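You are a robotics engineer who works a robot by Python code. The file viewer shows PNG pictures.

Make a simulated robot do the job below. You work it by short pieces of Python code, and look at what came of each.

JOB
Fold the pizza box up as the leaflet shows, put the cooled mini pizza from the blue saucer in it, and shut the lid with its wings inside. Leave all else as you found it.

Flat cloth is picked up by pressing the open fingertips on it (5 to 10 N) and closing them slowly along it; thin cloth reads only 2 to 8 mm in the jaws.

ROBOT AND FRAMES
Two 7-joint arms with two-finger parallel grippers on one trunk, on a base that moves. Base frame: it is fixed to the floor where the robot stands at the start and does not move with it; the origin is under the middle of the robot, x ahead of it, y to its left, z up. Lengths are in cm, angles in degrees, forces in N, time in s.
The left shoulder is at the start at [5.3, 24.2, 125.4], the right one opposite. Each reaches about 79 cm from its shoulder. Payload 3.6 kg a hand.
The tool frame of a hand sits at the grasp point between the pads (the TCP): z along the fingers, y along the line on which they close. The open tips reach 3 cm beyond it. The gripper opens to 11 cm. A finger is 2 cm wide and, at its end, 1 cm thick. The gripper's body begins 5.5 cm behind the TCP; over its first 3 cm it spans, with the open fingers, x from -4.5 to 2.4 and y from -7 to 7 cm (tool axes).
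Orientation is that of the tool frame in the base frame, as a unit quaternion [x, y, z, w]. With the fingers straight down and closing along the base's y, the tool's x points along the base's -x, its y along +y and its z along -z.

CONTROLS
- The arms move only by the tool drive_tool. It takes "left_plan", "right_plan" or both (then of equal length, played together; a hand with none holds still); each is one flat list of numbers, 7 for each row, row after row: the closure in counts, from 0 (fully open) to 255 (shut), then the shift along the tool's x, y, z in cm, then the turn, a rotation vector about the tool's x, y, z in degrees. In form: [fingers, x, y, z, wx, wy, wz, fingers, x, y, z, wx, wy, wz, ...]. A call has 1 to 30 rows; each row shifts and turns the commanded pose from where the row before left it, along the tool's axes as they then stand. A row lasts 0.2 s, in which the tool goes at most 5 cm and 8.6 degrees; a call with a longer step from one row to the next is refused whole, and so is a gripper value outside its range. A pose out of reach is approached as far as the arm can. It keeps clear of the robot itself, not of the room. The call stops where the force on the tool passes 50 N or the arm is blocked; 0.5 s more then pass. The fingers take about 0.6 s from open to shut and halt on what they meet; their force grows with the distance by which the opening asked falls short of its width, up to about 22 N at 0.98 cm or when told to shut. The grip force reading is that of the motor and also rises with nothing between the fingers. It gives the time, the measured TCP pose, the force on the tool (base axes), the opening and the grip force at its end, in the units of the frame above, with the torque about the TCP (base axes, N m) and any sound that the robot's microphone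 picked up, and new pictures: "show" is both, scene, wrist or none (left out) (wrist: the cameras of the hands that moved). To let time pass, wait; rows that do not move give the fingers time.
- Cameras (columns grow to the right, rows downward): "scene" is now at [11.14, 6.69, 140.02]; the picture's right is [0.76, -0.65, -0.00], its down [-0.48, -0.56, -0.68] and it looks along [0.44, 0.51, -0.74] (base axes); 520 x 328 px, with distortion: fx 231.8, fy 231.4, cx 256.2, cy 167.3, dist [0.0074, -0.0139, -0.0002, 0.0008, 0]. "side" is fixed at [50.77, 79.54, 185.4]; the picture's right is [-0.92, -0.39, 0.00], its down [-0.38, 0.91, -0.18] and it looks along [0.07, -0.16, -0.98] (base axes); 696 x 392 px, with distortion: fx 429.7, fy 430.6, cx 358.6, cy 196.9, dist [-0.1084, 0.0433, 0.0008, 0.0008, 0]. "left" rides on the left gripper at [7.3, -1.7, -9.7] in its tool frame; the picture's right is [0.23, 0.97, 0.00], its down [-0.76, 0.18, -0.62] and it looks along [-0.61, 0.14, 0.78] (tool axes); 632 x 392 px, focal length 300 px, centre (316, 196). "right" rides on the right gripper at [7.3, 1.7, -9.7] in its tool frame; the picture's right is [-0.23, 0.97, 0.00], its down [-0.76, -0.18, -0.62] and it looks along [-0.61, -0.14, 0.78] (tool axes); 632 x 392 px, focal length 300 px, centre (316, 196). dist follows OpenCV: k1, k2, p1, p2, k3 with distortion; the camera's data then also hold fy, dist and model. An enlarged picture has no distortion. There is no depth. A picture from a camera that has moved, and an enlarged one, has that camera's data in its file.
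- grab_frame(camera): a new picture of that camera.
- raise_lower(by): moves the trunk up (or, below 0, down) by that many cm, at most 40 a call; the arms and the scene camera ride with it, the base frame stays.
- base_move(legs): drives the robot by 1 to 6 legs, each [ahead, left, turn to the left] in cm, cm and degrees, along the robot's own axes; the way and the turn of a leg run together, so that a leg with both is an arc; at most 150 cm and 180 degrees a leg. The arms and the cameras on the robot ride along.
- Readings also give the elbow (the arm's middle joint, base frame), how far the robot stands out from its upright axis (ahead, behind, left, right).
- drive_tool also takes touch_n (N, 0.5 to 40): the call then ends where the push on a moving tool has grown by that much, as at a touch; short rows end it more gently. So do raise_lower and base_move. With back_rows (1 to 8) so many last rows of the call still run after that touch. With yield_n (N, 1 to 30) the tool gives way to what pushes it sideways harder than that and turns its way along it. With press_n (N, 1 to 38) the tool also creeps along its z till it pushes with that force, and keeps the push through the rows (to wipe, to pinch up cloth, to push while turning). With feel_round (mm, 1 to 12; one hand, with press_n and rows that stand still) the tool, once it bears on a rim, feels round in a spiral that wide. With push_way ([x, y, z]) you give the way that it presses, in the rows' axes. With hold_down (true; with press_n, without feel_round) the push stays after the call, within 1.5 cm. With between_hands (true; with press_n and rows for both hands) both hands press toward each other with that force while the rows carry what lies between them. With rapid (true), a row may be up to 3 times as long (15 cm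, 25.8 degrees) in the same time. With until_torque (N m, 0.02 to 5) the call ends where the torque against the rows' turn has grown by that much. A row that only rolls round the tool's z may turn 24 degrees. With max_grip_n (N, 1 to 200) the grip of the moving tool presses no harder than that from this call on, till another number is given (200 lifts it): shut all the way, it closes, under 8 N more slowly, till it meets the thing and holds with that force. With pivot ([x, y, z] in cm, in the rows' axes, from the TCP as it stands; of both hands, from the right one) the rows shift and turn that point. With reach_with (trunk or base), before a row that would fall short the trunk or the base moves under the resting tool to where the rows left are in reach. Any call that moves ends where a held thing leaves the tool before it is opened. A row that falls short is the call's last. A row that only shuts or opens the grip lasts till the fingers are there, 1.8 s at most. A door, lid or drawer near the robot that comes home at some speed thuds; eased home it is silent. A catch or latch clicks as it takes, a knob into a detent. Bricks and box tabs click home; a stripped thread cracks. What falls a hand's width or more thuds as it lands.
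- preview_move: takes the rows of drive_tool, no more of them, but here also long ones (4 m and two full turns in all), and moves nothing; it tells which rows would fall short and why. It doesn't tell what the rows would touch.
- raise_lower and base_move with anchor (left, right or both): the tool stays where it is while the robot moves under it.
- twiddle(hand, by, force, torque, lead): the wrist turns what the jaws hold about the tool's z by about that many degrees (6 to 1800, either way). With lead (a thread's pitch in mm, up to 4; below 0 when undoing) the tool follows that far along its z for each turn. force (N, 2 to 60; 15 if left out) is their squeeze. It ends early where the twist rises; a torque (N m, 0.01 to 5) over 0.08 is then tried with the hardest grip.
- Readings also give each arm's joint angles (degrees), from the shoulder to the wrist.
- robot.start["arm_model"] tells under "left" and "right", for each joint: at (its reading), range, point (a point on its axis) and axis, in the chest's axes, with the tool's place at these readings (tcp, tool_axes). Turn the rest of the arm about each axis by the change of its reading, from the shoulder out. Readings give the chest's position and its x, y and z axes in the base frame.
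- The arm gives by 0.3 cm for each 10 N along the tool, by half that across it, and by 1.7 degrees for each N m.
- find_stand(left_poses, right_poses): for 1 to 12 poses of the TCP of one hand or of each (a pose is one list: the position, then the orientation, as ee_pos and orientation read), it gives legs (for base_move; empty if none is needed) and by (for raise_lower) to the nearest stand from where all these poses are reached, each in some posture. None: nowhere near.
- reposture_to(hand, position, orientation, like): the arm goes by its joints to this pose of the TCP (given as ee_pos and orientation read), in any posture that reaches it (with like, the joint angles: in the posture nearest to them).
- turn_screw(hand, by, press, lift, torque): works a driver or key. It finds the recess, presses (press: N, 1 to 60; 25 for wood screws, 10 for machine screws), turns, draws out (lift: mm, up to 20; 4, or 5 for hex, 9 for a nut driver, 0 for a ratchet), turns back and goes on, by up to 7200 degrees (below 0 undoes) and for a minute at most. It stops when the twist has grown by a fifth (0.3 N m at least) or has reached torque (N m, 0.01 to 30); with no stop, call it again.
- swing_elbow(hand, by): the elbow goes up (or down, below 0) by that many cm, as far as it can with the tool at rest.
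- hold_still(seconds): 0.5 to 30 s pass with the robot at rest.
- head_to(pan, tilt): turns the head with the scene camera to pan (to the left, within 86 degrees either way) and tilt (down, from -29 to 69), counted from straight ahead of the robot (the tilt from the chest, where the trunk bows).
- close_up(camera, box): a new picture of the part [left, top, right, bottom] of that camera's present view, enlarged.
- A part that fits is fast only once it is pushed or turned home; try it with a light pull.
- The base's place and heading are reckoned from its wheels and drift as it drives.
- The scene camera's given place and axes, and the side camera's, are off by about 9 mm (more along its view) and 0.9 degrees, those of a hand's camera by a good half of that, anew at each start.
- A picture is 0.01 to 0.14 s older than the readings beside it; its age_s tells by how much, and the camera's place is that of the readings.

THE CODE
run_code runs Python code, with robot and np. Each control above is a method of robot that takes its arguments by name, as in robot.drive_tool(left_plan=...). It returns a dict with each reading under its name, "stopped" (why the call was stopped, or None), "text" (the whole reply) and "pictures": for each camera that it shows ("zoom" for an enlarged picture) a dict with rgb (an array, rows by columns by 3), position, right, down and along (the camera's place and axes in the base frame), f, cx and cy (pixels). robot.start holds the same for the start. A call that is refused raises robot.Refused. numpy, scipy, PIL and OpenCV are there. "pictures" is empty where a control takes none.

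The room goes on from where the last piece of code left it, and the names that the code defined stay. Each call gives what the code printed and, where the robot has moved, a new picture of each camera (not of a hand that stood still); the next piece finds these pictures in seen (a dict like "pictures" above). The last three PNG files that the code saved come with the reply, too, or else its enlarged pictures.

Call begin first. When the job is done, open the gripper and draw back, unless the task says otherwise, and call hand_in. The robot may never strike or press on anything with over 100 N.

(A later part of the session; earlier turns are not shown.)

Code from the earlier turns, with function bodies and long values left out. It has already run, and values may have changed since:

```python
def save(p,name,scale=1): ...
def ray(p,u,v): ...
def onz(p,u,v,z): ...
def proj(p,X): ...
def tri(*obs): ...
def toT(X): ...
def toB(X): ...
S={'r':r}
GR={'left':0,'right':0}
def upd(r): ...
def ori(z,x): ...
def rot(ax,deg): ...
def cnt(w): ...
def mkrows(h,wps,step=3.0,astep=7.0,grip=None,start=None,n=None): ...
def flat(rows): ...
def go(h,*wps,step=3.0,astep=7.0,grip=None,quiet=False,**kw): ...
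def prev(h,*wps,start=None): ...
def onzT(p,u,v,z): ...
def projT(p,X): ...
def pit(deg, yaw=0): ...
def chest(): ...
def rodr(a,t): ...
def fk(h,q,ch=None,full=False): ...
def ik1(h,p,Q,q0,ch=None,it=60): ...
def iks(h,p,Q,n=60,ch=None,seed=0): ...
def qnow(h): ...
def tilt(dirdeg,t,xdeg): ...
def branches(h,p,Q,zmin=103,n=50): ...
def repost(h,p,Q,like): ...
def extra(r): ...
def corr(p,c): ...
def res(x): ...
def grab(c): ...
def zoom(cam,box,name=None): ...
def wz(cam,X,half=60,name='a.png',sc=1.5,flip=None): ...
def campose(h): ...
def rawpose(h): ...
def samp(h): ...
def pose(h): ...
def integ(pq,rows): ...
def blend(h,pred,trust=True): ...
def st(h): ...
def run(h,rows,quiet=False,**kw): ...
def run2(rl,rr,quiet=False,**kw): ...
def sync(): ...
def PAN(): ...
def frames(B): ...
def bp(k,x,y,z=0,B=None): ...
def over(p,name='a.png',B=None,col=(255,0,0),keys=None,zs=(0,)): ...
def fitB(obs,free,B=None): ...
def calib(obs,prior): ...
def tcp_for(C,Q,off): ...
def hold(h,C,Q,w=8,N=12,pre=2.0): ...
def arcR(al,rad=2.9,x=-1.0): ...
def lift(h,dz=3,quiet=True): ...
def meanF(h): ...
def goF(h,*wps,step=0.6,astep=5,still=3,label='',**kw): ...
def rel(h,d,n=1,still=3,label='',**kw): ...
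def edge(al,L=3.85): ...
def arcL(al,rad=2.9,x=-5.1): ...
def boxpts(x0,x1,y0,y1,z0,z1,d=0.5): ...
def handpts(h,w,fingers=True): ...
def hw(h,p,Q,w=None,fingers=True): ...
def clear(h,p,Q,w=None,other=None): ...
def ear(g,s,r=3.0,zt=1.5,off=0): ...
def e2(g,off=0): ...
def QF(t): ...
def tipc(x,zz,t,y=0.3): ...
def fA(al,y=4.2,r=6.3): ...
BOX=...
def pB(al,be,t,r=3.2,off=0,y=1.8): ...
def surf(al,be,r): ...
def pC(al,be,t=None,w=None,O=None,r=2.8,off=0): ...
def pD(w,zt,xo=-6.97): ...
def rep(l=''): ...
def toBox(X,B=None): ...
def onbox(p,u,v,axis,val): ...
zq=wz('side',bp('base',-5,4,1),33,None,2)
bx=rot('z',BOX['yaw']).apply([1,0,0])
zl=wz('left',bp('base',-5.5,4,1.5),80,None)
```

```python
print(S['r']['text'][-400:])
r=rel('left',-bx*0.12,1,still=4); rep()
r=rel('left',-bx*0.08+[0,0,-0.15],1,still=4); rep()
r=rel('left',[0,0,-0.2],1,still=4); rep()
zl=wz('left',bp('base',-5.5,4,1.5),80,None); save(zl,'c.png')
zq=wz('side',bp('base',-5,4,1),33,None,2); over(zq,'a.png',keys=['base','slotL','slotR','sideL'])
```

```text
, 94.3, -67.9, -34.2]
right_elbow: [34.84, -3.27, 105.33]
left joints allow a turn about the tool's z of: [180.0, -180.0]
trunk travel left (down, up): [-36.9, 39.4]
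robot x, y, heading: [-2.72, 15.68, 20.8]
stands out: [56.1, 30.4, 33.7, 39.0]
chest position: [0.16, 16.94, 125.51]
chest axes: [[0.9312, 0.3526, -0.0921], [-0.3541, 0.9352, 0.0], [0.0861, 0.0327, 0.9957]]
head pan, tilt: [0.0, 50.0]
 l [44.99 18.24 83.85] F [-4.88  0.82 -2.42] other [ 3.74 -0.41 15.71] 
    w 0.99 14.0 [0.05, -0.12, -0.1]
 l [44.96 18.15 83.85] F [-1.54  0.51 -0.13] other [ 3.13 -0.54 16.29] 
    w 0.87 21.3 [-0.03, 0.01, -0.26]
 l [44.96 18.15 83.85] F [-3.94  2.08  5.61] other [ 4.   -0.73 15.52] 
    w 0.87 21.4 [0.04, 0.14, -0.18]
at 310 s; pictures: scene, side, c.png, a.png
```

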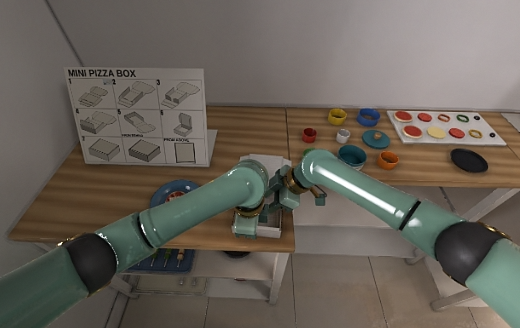

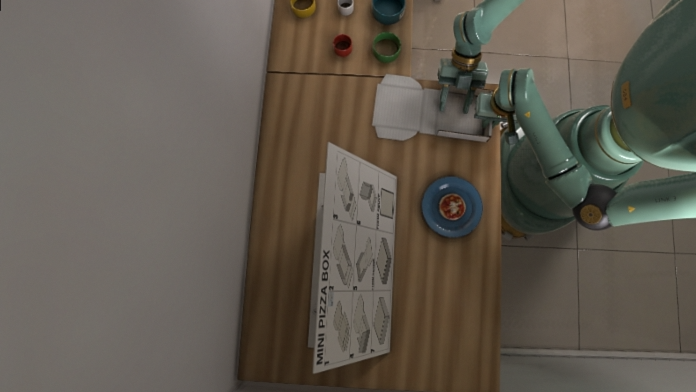

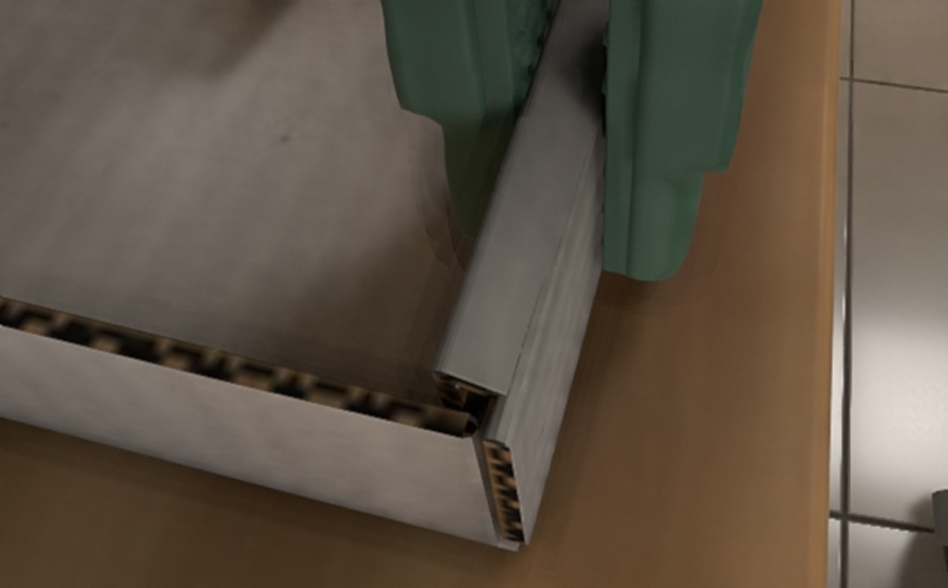

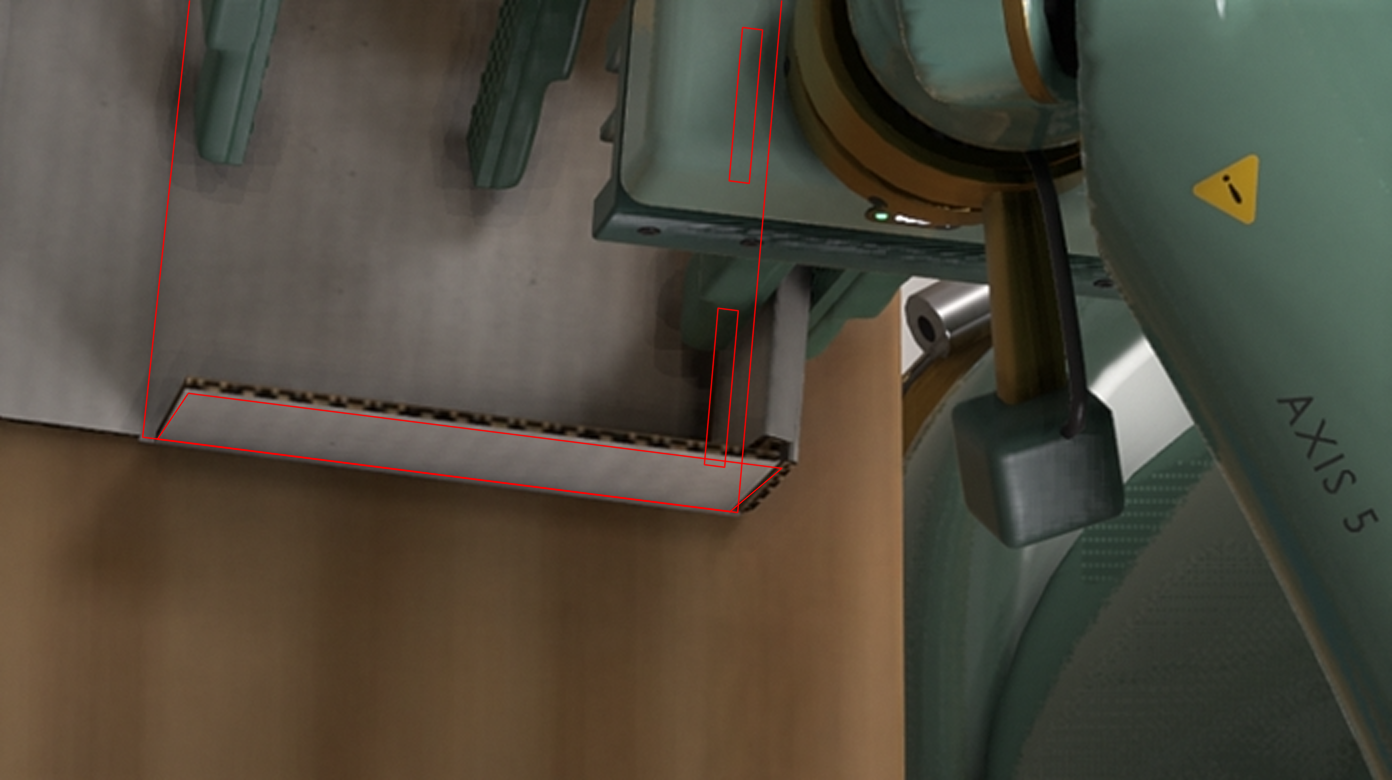

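```python
def grip(h,w,n=4,**kw):
    r=run(h,[[cnt(w),0,0,0,0,0,0]]*n,quiet=True,**kw); print('grip',w,'->',r[h+'_width'],r[h+'_finger_force'],meanF(h)); return r
r=rel('left',[0,0,-0.12],1,still=3); rep()
grip('left',0.6); grip('left',1.0)
zq=wz('side',bp('base',-5,4,1),33,None,2); over(zq,'b.png',keys=['base','slotL','slotR','sideL'])
grip('left',1.35)
zl=wz('left',bp('base',-5.5,4,1.5),80,None); save(zl,'c.png')
zq=wz('side',bp('base',-5,4,1),33,None,2); over(zq,'a.png',keys=['base','slotL','slotR','sideL'])
```

```text
l [44.96 18.15 83.84] F [-4.47  2.06  8.07] other [ 4.47 -0.57 15.09] 
    w 0.87 21.3 [0.01, 0.14, -0.12]
grip 0.6 -> 0.89 7.6 [ 0.06 -0.01 -0.04]
grip 1.0 -> 1.1 1.4 [ 0.09  0.18 -0.2 ]
grip 1.35 -> 1.37 0.1 [-0.12  0.22  0.24]
at 315 s; pictures: scene, left, side, b.png, c.png, a.png
```

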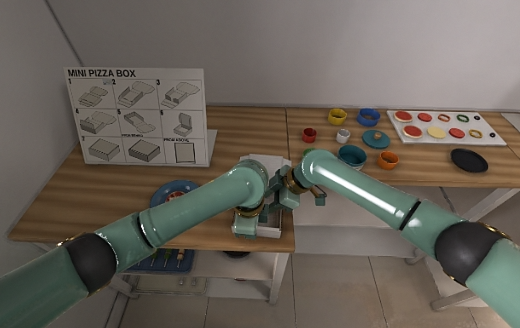

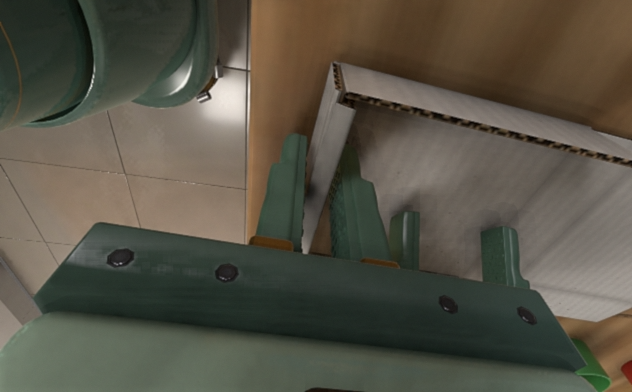

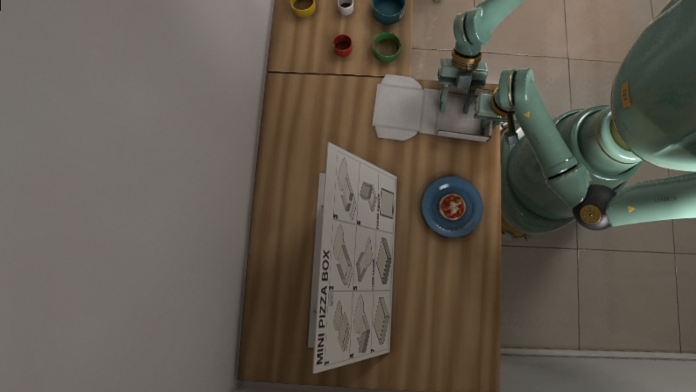

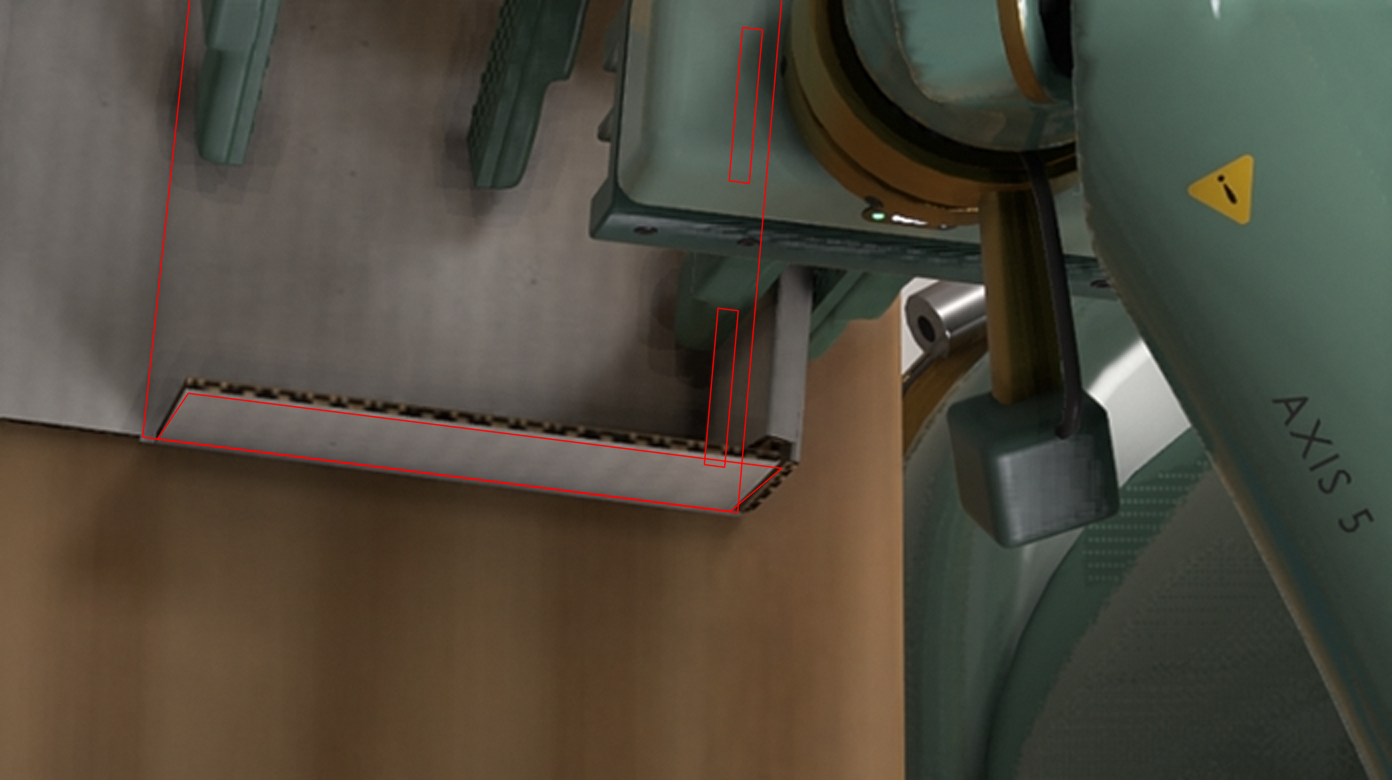

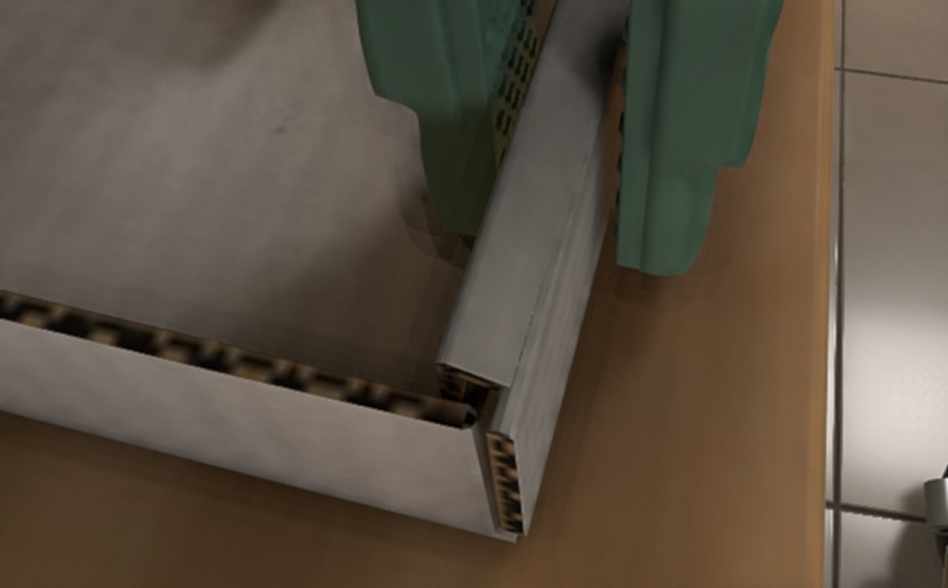

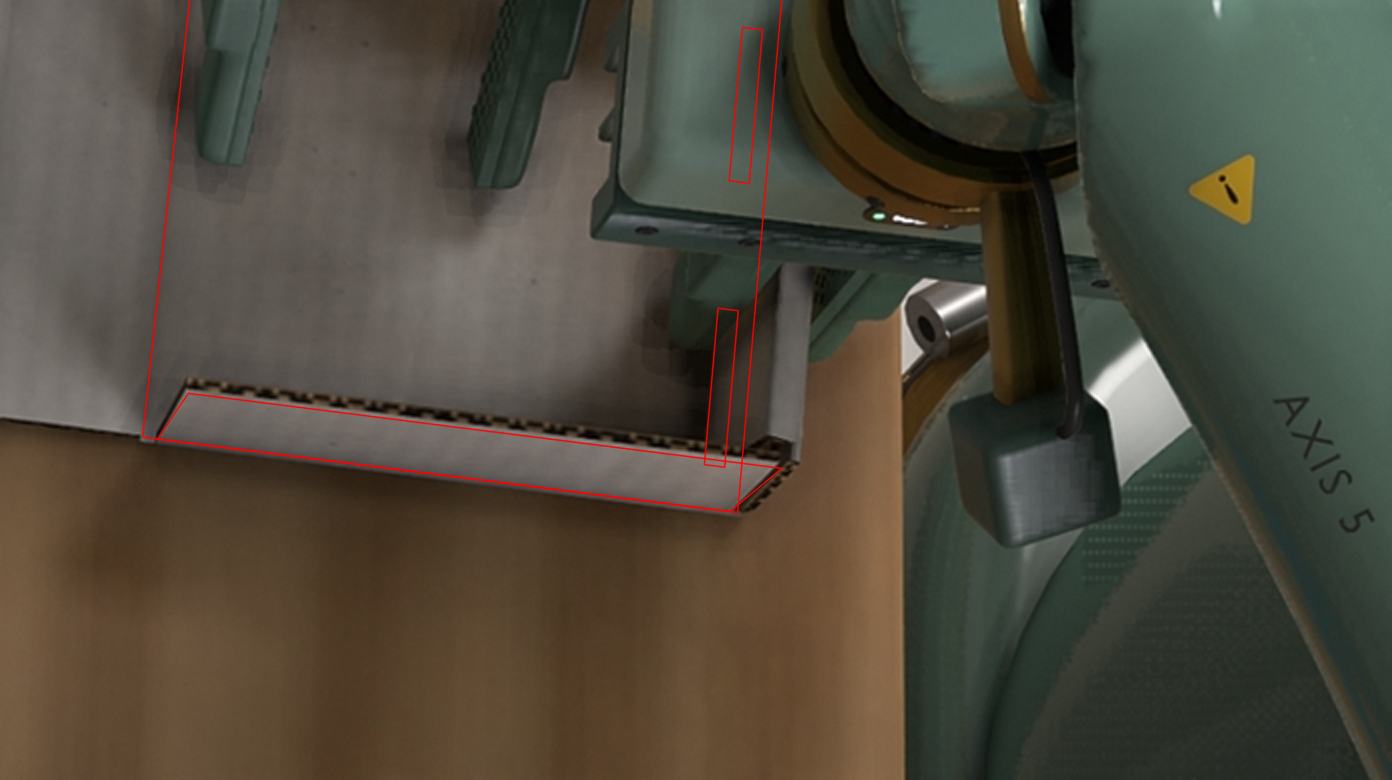

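```python
print(S['r'].keys())
KEYS=set(S['r'].keys())|{'left joints allow a turn about the tool\'s z of','right joints allow a turn about the tool\'s z of','left_still pressing with','right_still pressing with'}
_extra=extra
def extra(r):
    _extra(r); nk={k:r[k] for k in r if k not in KEYS}
    if nk: print('   NEW',nk)
grip('left',2.4)
p,q=pose('left'); go('left',(p+[0,0,7],q),step=1.2,quiet=True)
Qv=rot('z',BOX['yaw'])*tilt(-90,15,75)
print(clear('left',bp('base',-1,9,10),Qv,8))
go('left',(bp('base',-3,9,11),Qv),(bp('base',-1,9,10),Qv,cnt(9)))
zl=wz('left',bp('base',-5.8,0,1.5),85,None,2); save(zl,'c.png')
zq=wz('side',bp('base',-3,0,1),33,None,2); save(zq,'a.png')
```

```text
dict_keys(['stopped', 'text', 'time_s', 'left_ee_pos', 'left_orientation', 'left_wrist_force', 'left_mean force', 'left_moment', 'left_width', 'left_finger_force', 'left_joint angles', 'left_elbow', 'right_ee_pos', 'right_orientation', 'right_wrist_force', 'right_mean force', 'right_still pressing with', 'right_moment', 'right_width', 'right_finger_force', 'right_joint angles', 'right_elbow', "left joints allow a turn about the tool's z of", 'trunk travel left (down, up)', 'robot x, y, heading', 'stands out', 'chest position', 'chest axes', 'head pan, tilt', 'pictures'])
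grip 2.4 -> 2.38 0.1 [ 0.01  0.09 -0.17]
(8.2, 94.6)
l t=319.0 p=[50.66 24.95 90.13] cmd=[50.84 24.85 90.28] z=[-0.02 -0.26 -0.97] x=[ 0.33  0.91 -0.25] F=[-0.72 -0.47 -0.1 ] w=9.04 gf=0.1
at 319 s; pictures: scene, left, side, c.png, a.png
```

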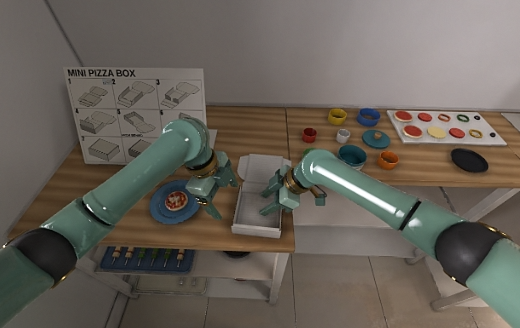

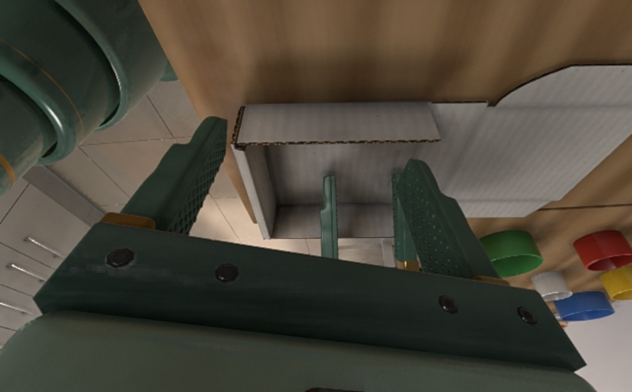

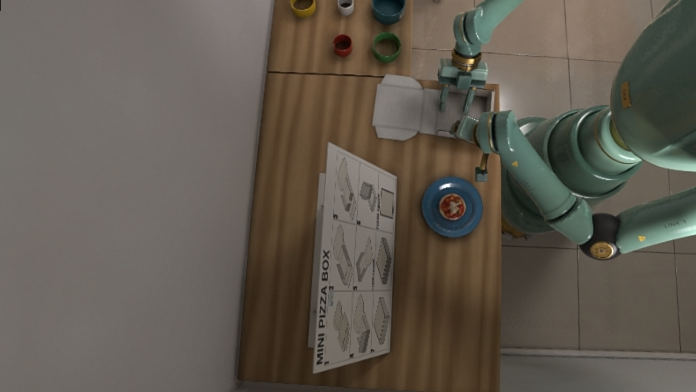

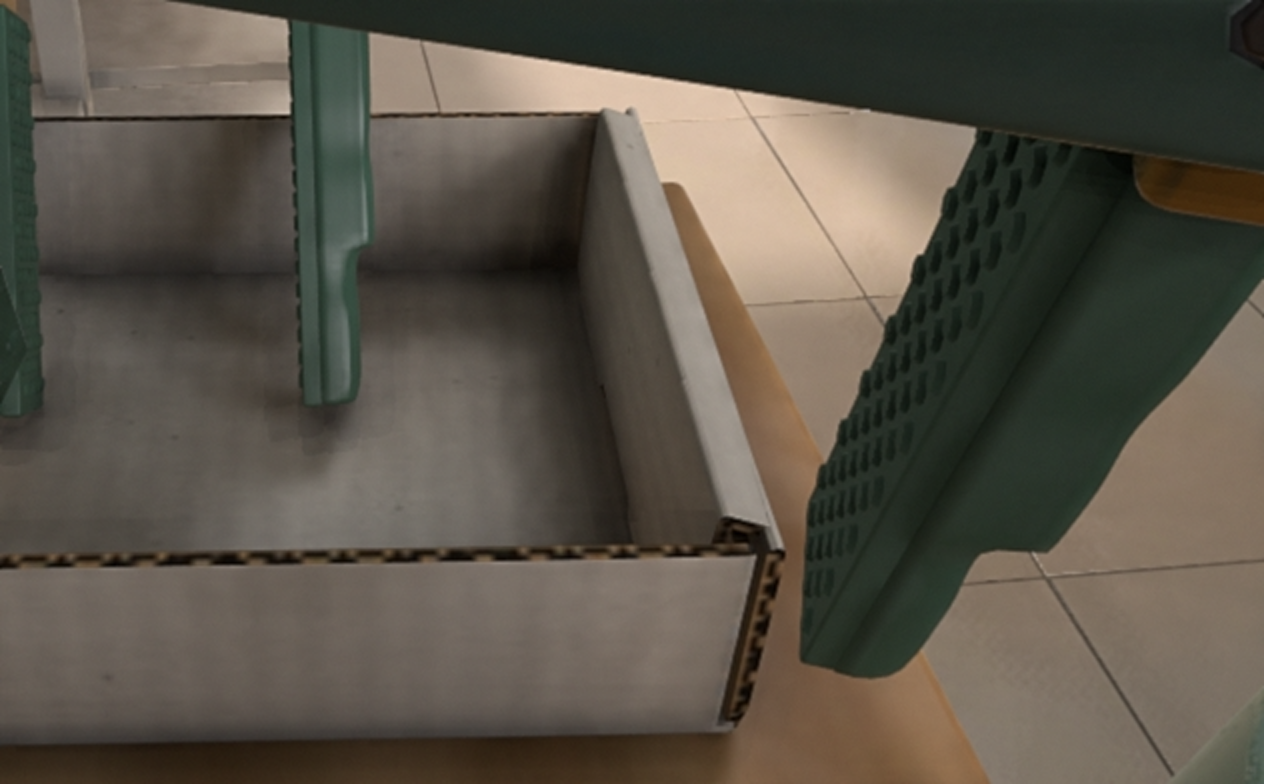

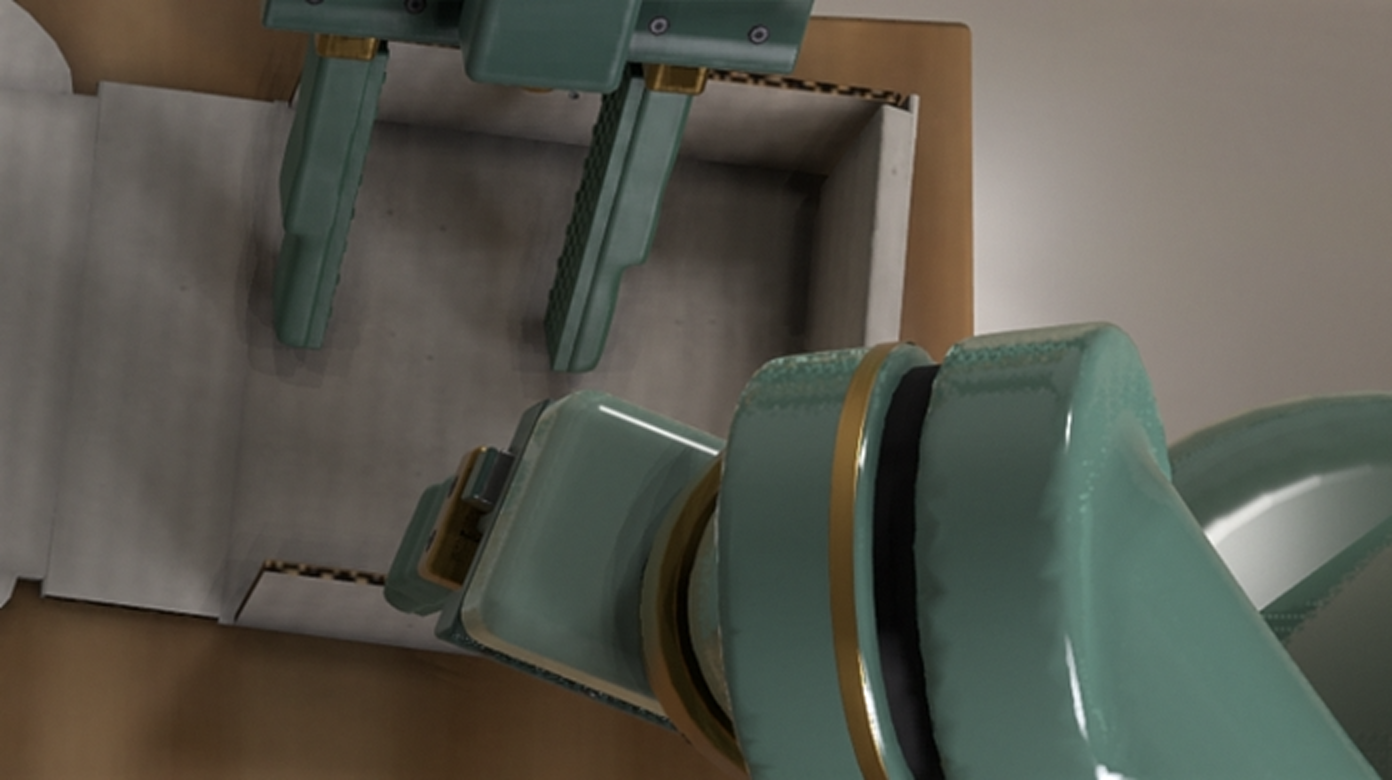

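```python
zl0=wz('left',bp('base',-5.8,0,0.5),36,None,1.5); save(zl0,'b.png')
Q0=QF(10)
c=tcp_for(bp('base',-5.5,2.0,4.3),Q0,[0,0,3]); print(clear('left',c,Q0,0))
go('left',(c+[0,3,4],Q0,255),(c+[0,0,1],Q0),quiet=True)
go('left',(c+[0,0,-0.8],Q0),step=0.15,touch_n=3)
dn=Q0.inv().apply([0,0,-1]).tolist()
run('left',[[255,0,0,0,0,0,0]]*6,press_n=8,push_way=dn)
run('left',[[255,0,0,0,0,0,0]]*8,press_n=16,push_way=dn)
lift('left',4)
go('left',(bp('base',-3,9,11),Qv),(bp('base',-1,9,10),Qv,cnt(9)),quiet=True)
zl=wz('left',bp('base',-5.8,0,0.5),36,None,1.5); save(zl,'c.png')
zl=wz('left',bp('base',-5.8,0,1.5),85,None,2); save(zl,'a.png')
```

```text
(3.7, 91.8)
   >> stopped in row 9 (left hand): the force on the tool changed by as much as was asked; the commanded pose now lies on the row's line, as far along as the tool got
   NEW {'stopped in row 9 (left hand)': "the force on the tool changed by as much as was asked; the commanded pose now lies on the row's line, as far along as the tool got"}
l t=322.8 p=[45.49 18.08 87.51] cmd=[45.49 18.08 87.51] z=[ 0.18 -0.02 -0.98] x=[ 0.08  1.   -0.01] F=[-0.23  0.52  0.8 ] w=0.0 gf=17.3 STOP
l t=324.2 p=[45.42 18.09 87.39] cmd=[45.43 18.09 87.23] z=[ 0.18 -0.02 -0.98] x=[ 0.08  1.   -0.  ] F=[-0.19  0.07  7.9 ] w=0.0 gf=17.8 
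l t=326.0 p=[45.48 18.2  87.32] cmd=[45.42 18.2  87.01] z=[ 0.18 -0.02 -0.98] x=[ 0.08  1.   -0.01] F=[ 2.99 -0.29 15.3 ] w=0.0 gf=17.3
at 329 s; pictures: scene, side, b.png, c.png, a.png
```

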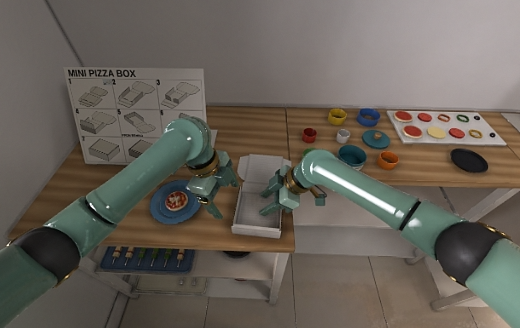

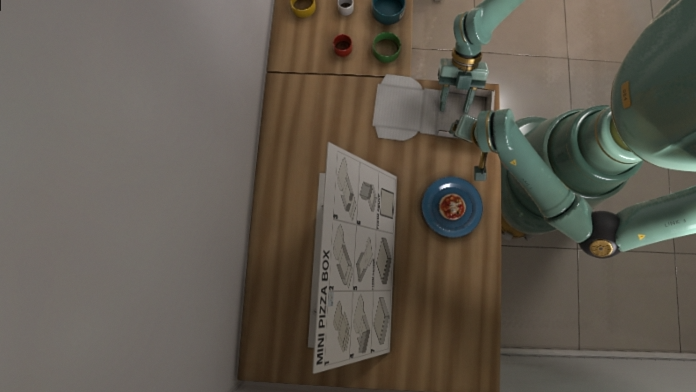

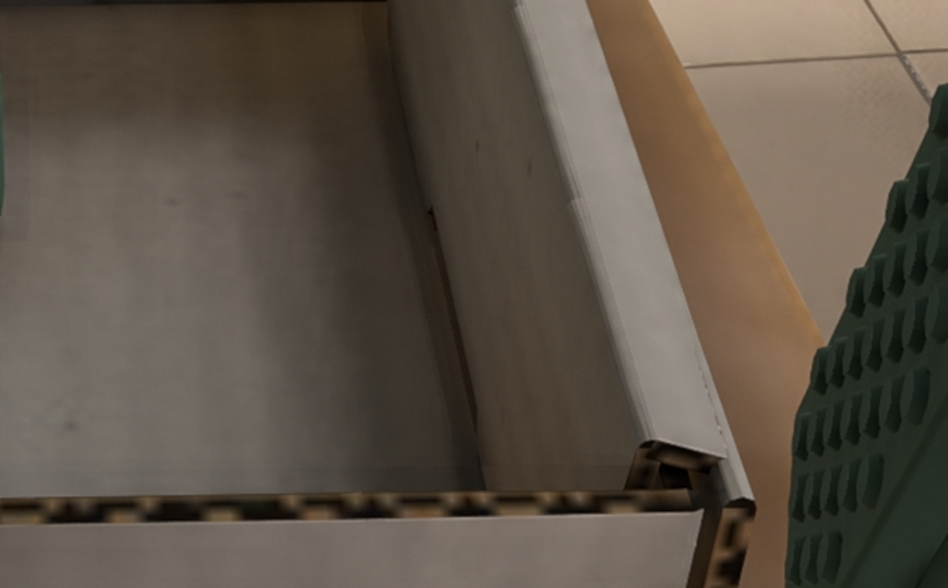

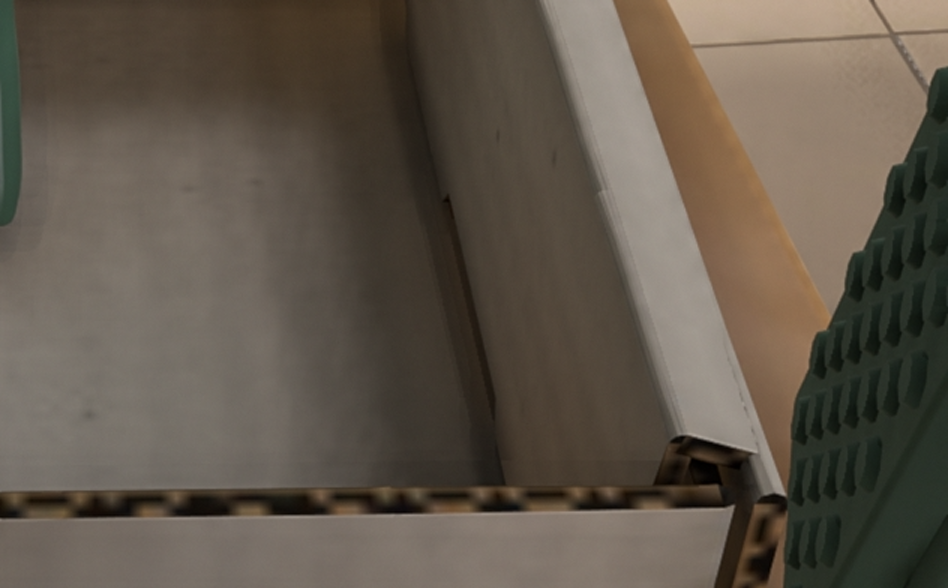

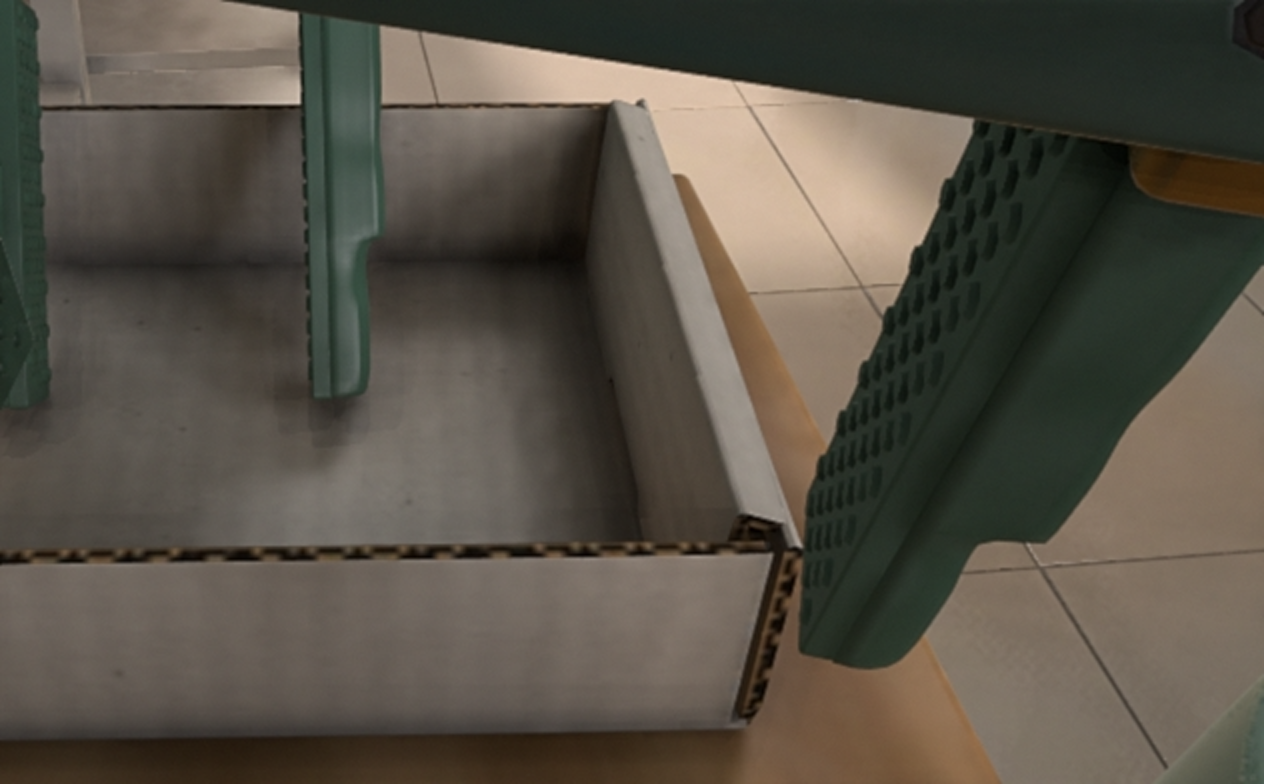

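```python
def extra(r):
    _extra(r); nk={k:r[k] for k in r if k not in KEYS and not k.startswith('stopped')}
    if nk: print('   NEW',nk)
go('left',([44,36,96],tilt(0,0,90),0),quiet=True)
zq=wz('side',bp('base',-2,0,1),33,None,2); save(zq,'a.png')
zh=wz('scene',bp('base',-2,0,2),34,None,2); save(zh,'b.png')
```

```text
at 330 s; pictures: scene, left, side, a.png, b.png
```

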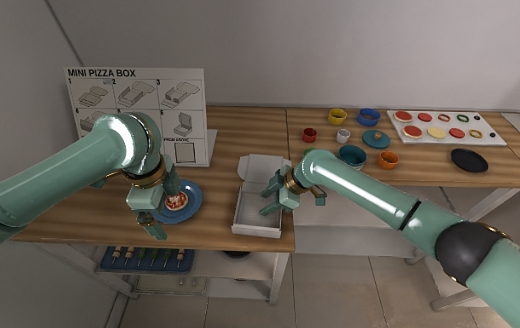

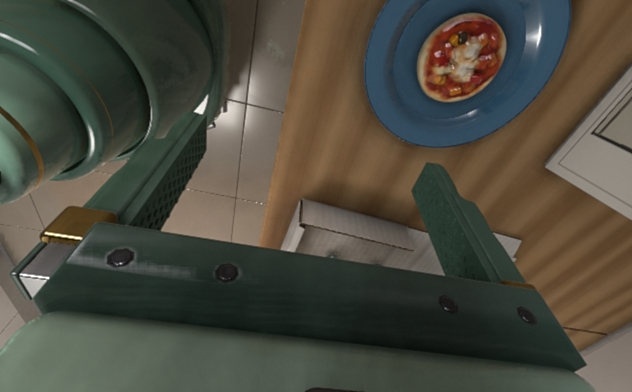

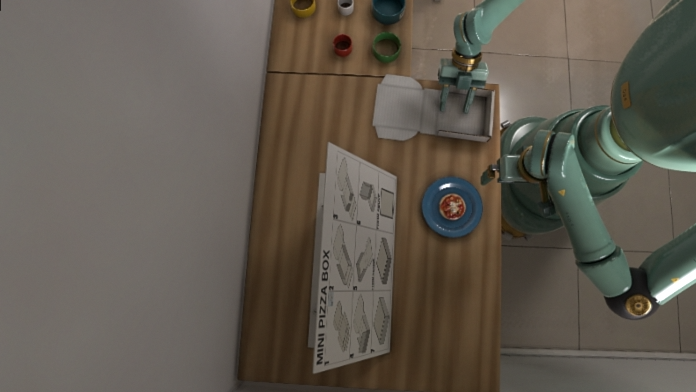

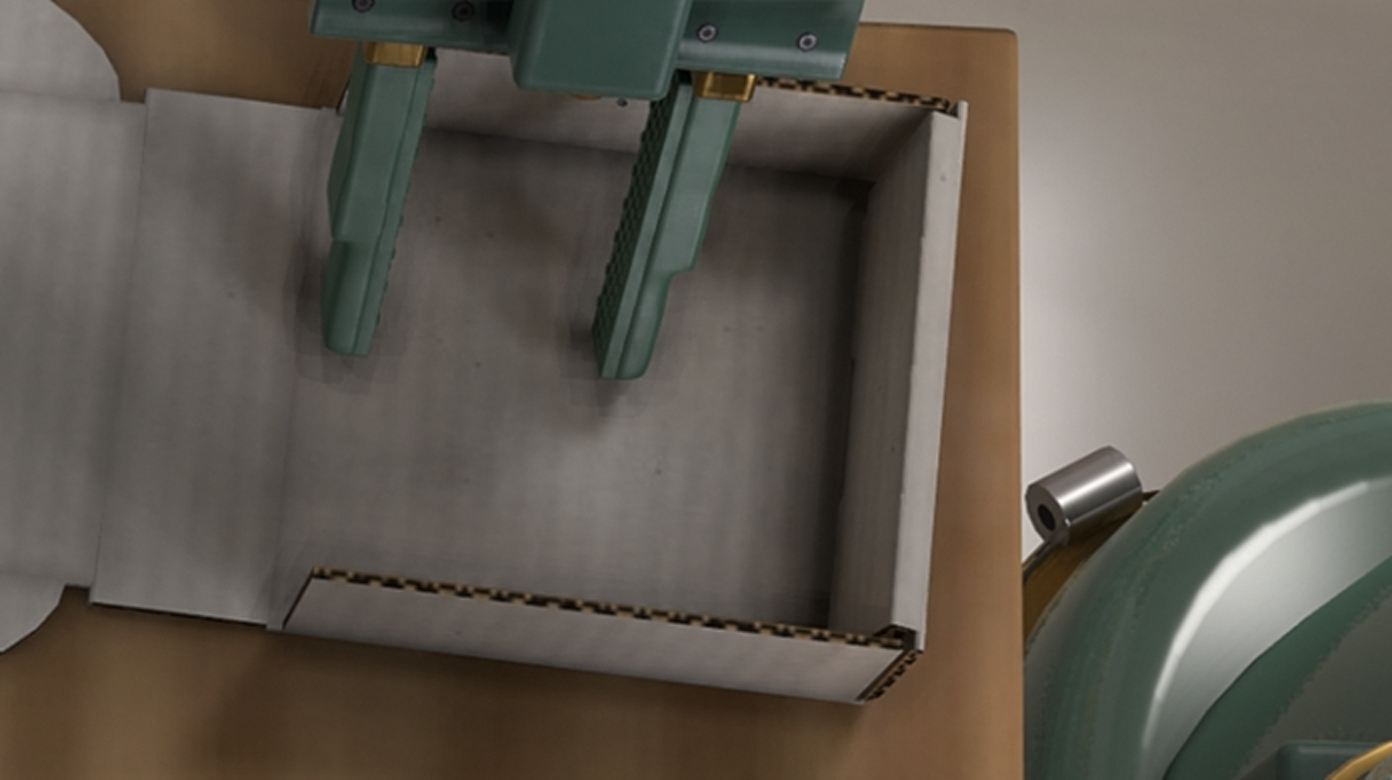

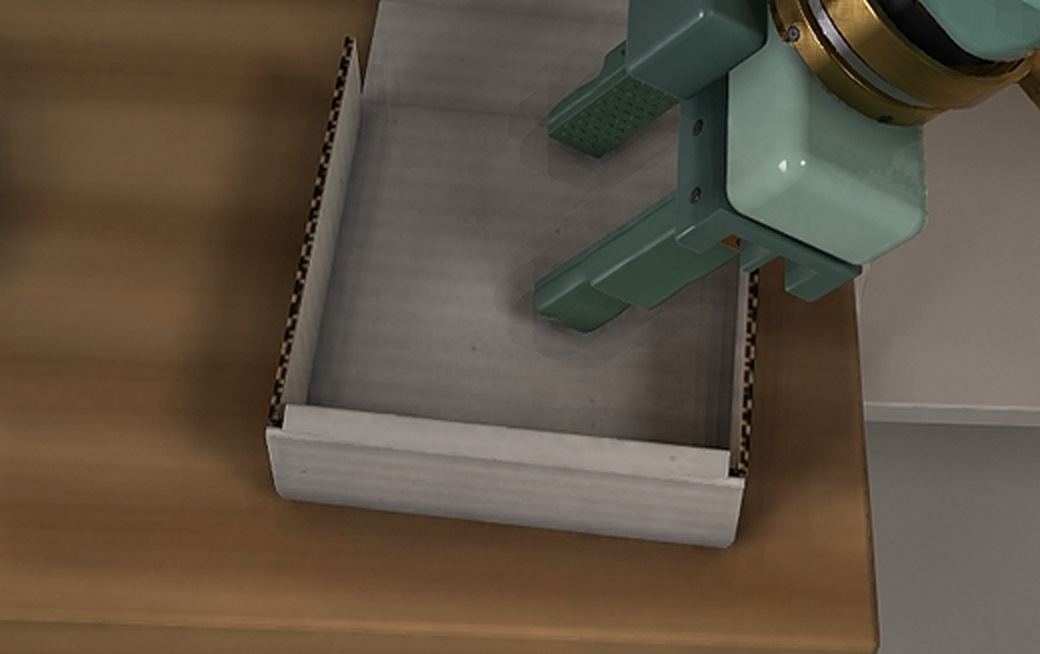

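```python
BOX.update(front=89,strip=80,inner=101,sideL=90,sideR=89,earL=90,earR=90)
BOX=fitB([(zq,'back',(10.6,-6.1),(147,88)),(zq,'back',(10.6,6.1),(89,602)),(zq,'sideL',(6.27,10,-0.15),(313,573))],['u','v','yaw'])
print([onbox(zq,u,v,2,0) for u,v in((871,190),(858,330),(840,520),(829,620))])
p0,Q=pose('right'); dn=Q.inv().apply([0,0,-1]).tolist()
run('right',[[GR['right'],0,0,0,0,0,0]]*5,press_n=7,push_way=dn,quiet=True)
p0,Q=pose('right'); pb=toBox(p0)
Bn=dict(BOX,u=42.6,v=13.3,yaw=0.5); p1=bp('base',*pb,B=Bn); p1[2]=p0[2]; print(p0,p1)
go('right',(p1+[-0.4,0,0],rot('z',Bn['yaw']-BOX['yaw'])*Q),step=0.33,press_n=7,push_way=dn)
run('right',[[GR['right'],0,0,0,0,0,0]]*4,press_n=10,push_way=dn,hold_down=True)
zq=wz('side',[50,14,81],48,None,2); over(zq,'a.png',Bn)
```

```text
{'u': 51.1, 'v': 15.69, 'yaw': -4.69} res [-1. -1.  0. -3.  1.  3.]
[array([-5.91, -5.74,  0.  ]), array([-5.88, -2.39,  0.  ]), array([-5.83,  2.12,  0.  ]), array([-5.77,  4.47,  0.  ])]
[53.41 13.14 83.17] [45.13 10.97 83.17]
r t=337.7 p=[44.92 11.02 83.28] cmd=[44.87 11.02 83.15] z=[-0.01  0.56 -0.83] x=[ 0.02 -0.83 -0.56] F=[ 2.88 -0.03  6.3 ] w=4.94 gf=0.0 
r t=338.7 p=[44.9  11.01 83.26] cmd=[44.85 10.98 83.07] z=[-0.01  0.56 -0.83] x=[ 0.03 -0.82 -0.56] F=[2.43 1.32 9.5 ] w=4.94 gf=0.0
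at 339 s; pictures: scene, right, side, a.png
```

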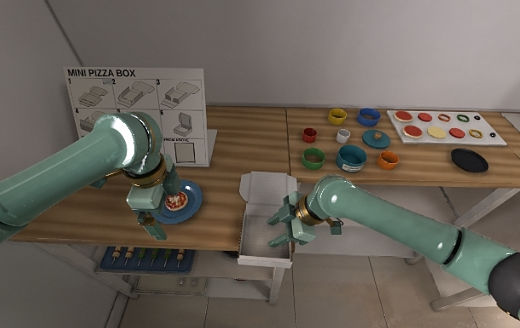

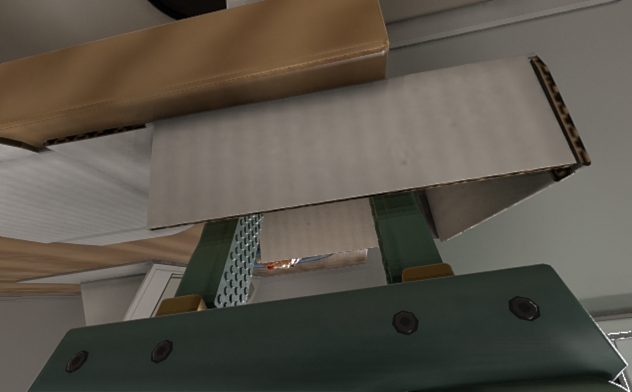

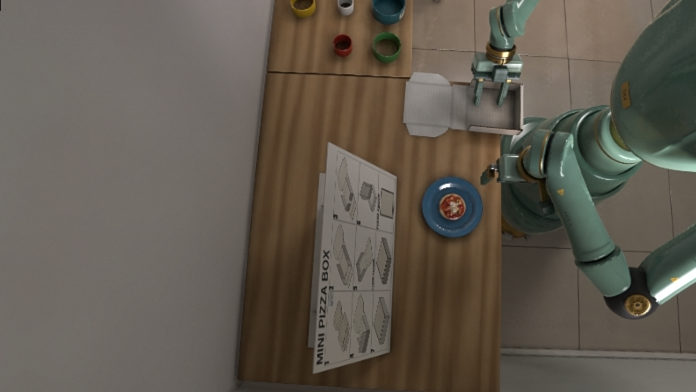

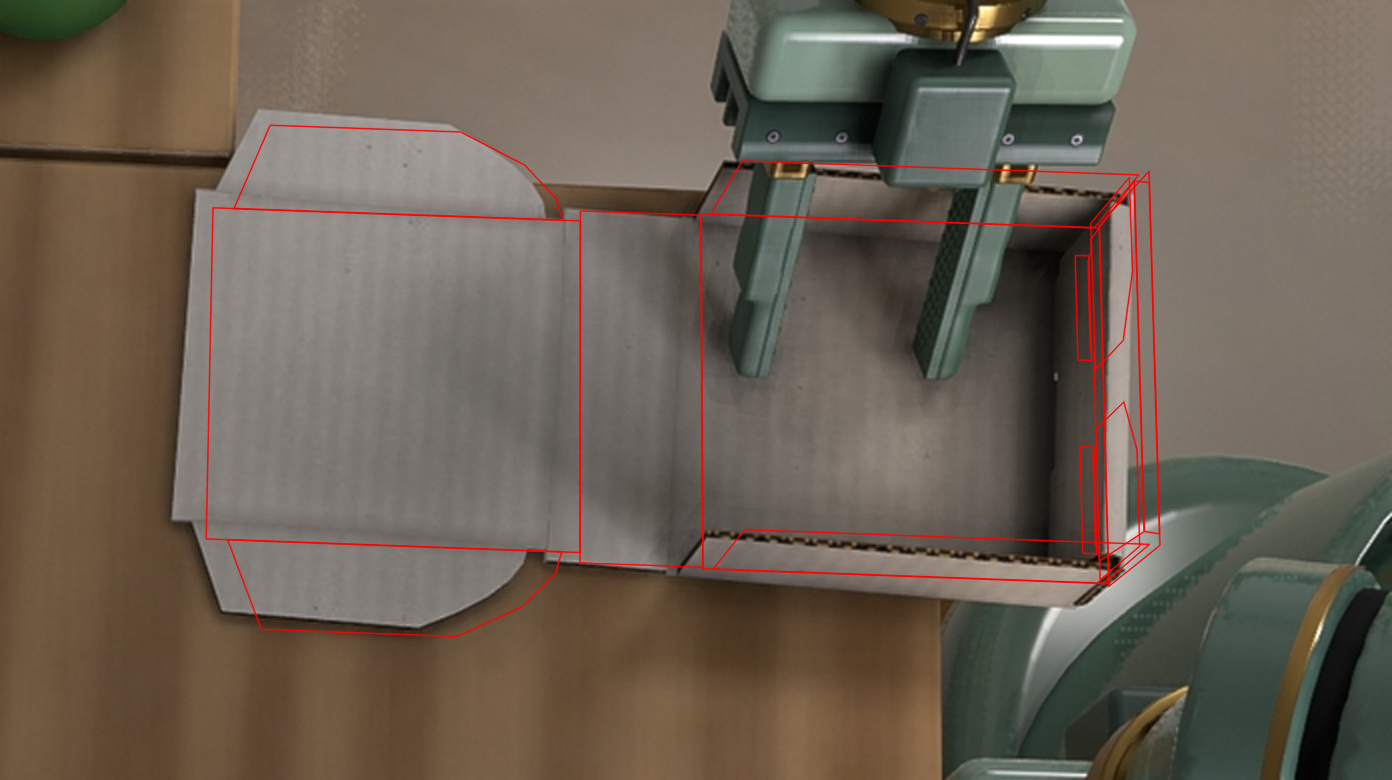

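```python
BOX=fitB([(zq,'back',(10.6,-6.1),(564,208)),(zq,'back',(10.6,6.1),(545,560)),(zq,'lid',(22.8,5.75),(172,519)),(zq,'lid',(22.8,-5.75),(196,189))],['u','v','yaw'])
Qu=tilt(-90,72,90)
prev('left',([31,32,90],tilt(-90,40,90)),([31,27,77],Qu))
go('left',([31,32,92],tilt(-90,30,90),255),([31,30,84],Qu),([31,27,77],Qu))
zl=wz('left',bp('base',-6,0,-0.3),50,None,2); save(zl,'a.png'); over(zl,'b.png',keys=['slotL','slotR'],zs=(-0.3,))
```

```text
{'u': 43.45, 'v': 13.77, 'yaw': -2.23} res [-1.  1. -0. -0.  0. -0.  0.  0.]
every row is in reach
l t=342.0 p=[31.19 27.05 76.87] cmd=[31.05 27.01 76.97] z=[-0.   -0.95 -0.31] x=[-0.01  0.31 -0.95] F=[-1.11 -0.11 -0.2 ] w=0.0 gf=17.1
at 342 s; pictures: scene, left, side, a.png, b.png
```

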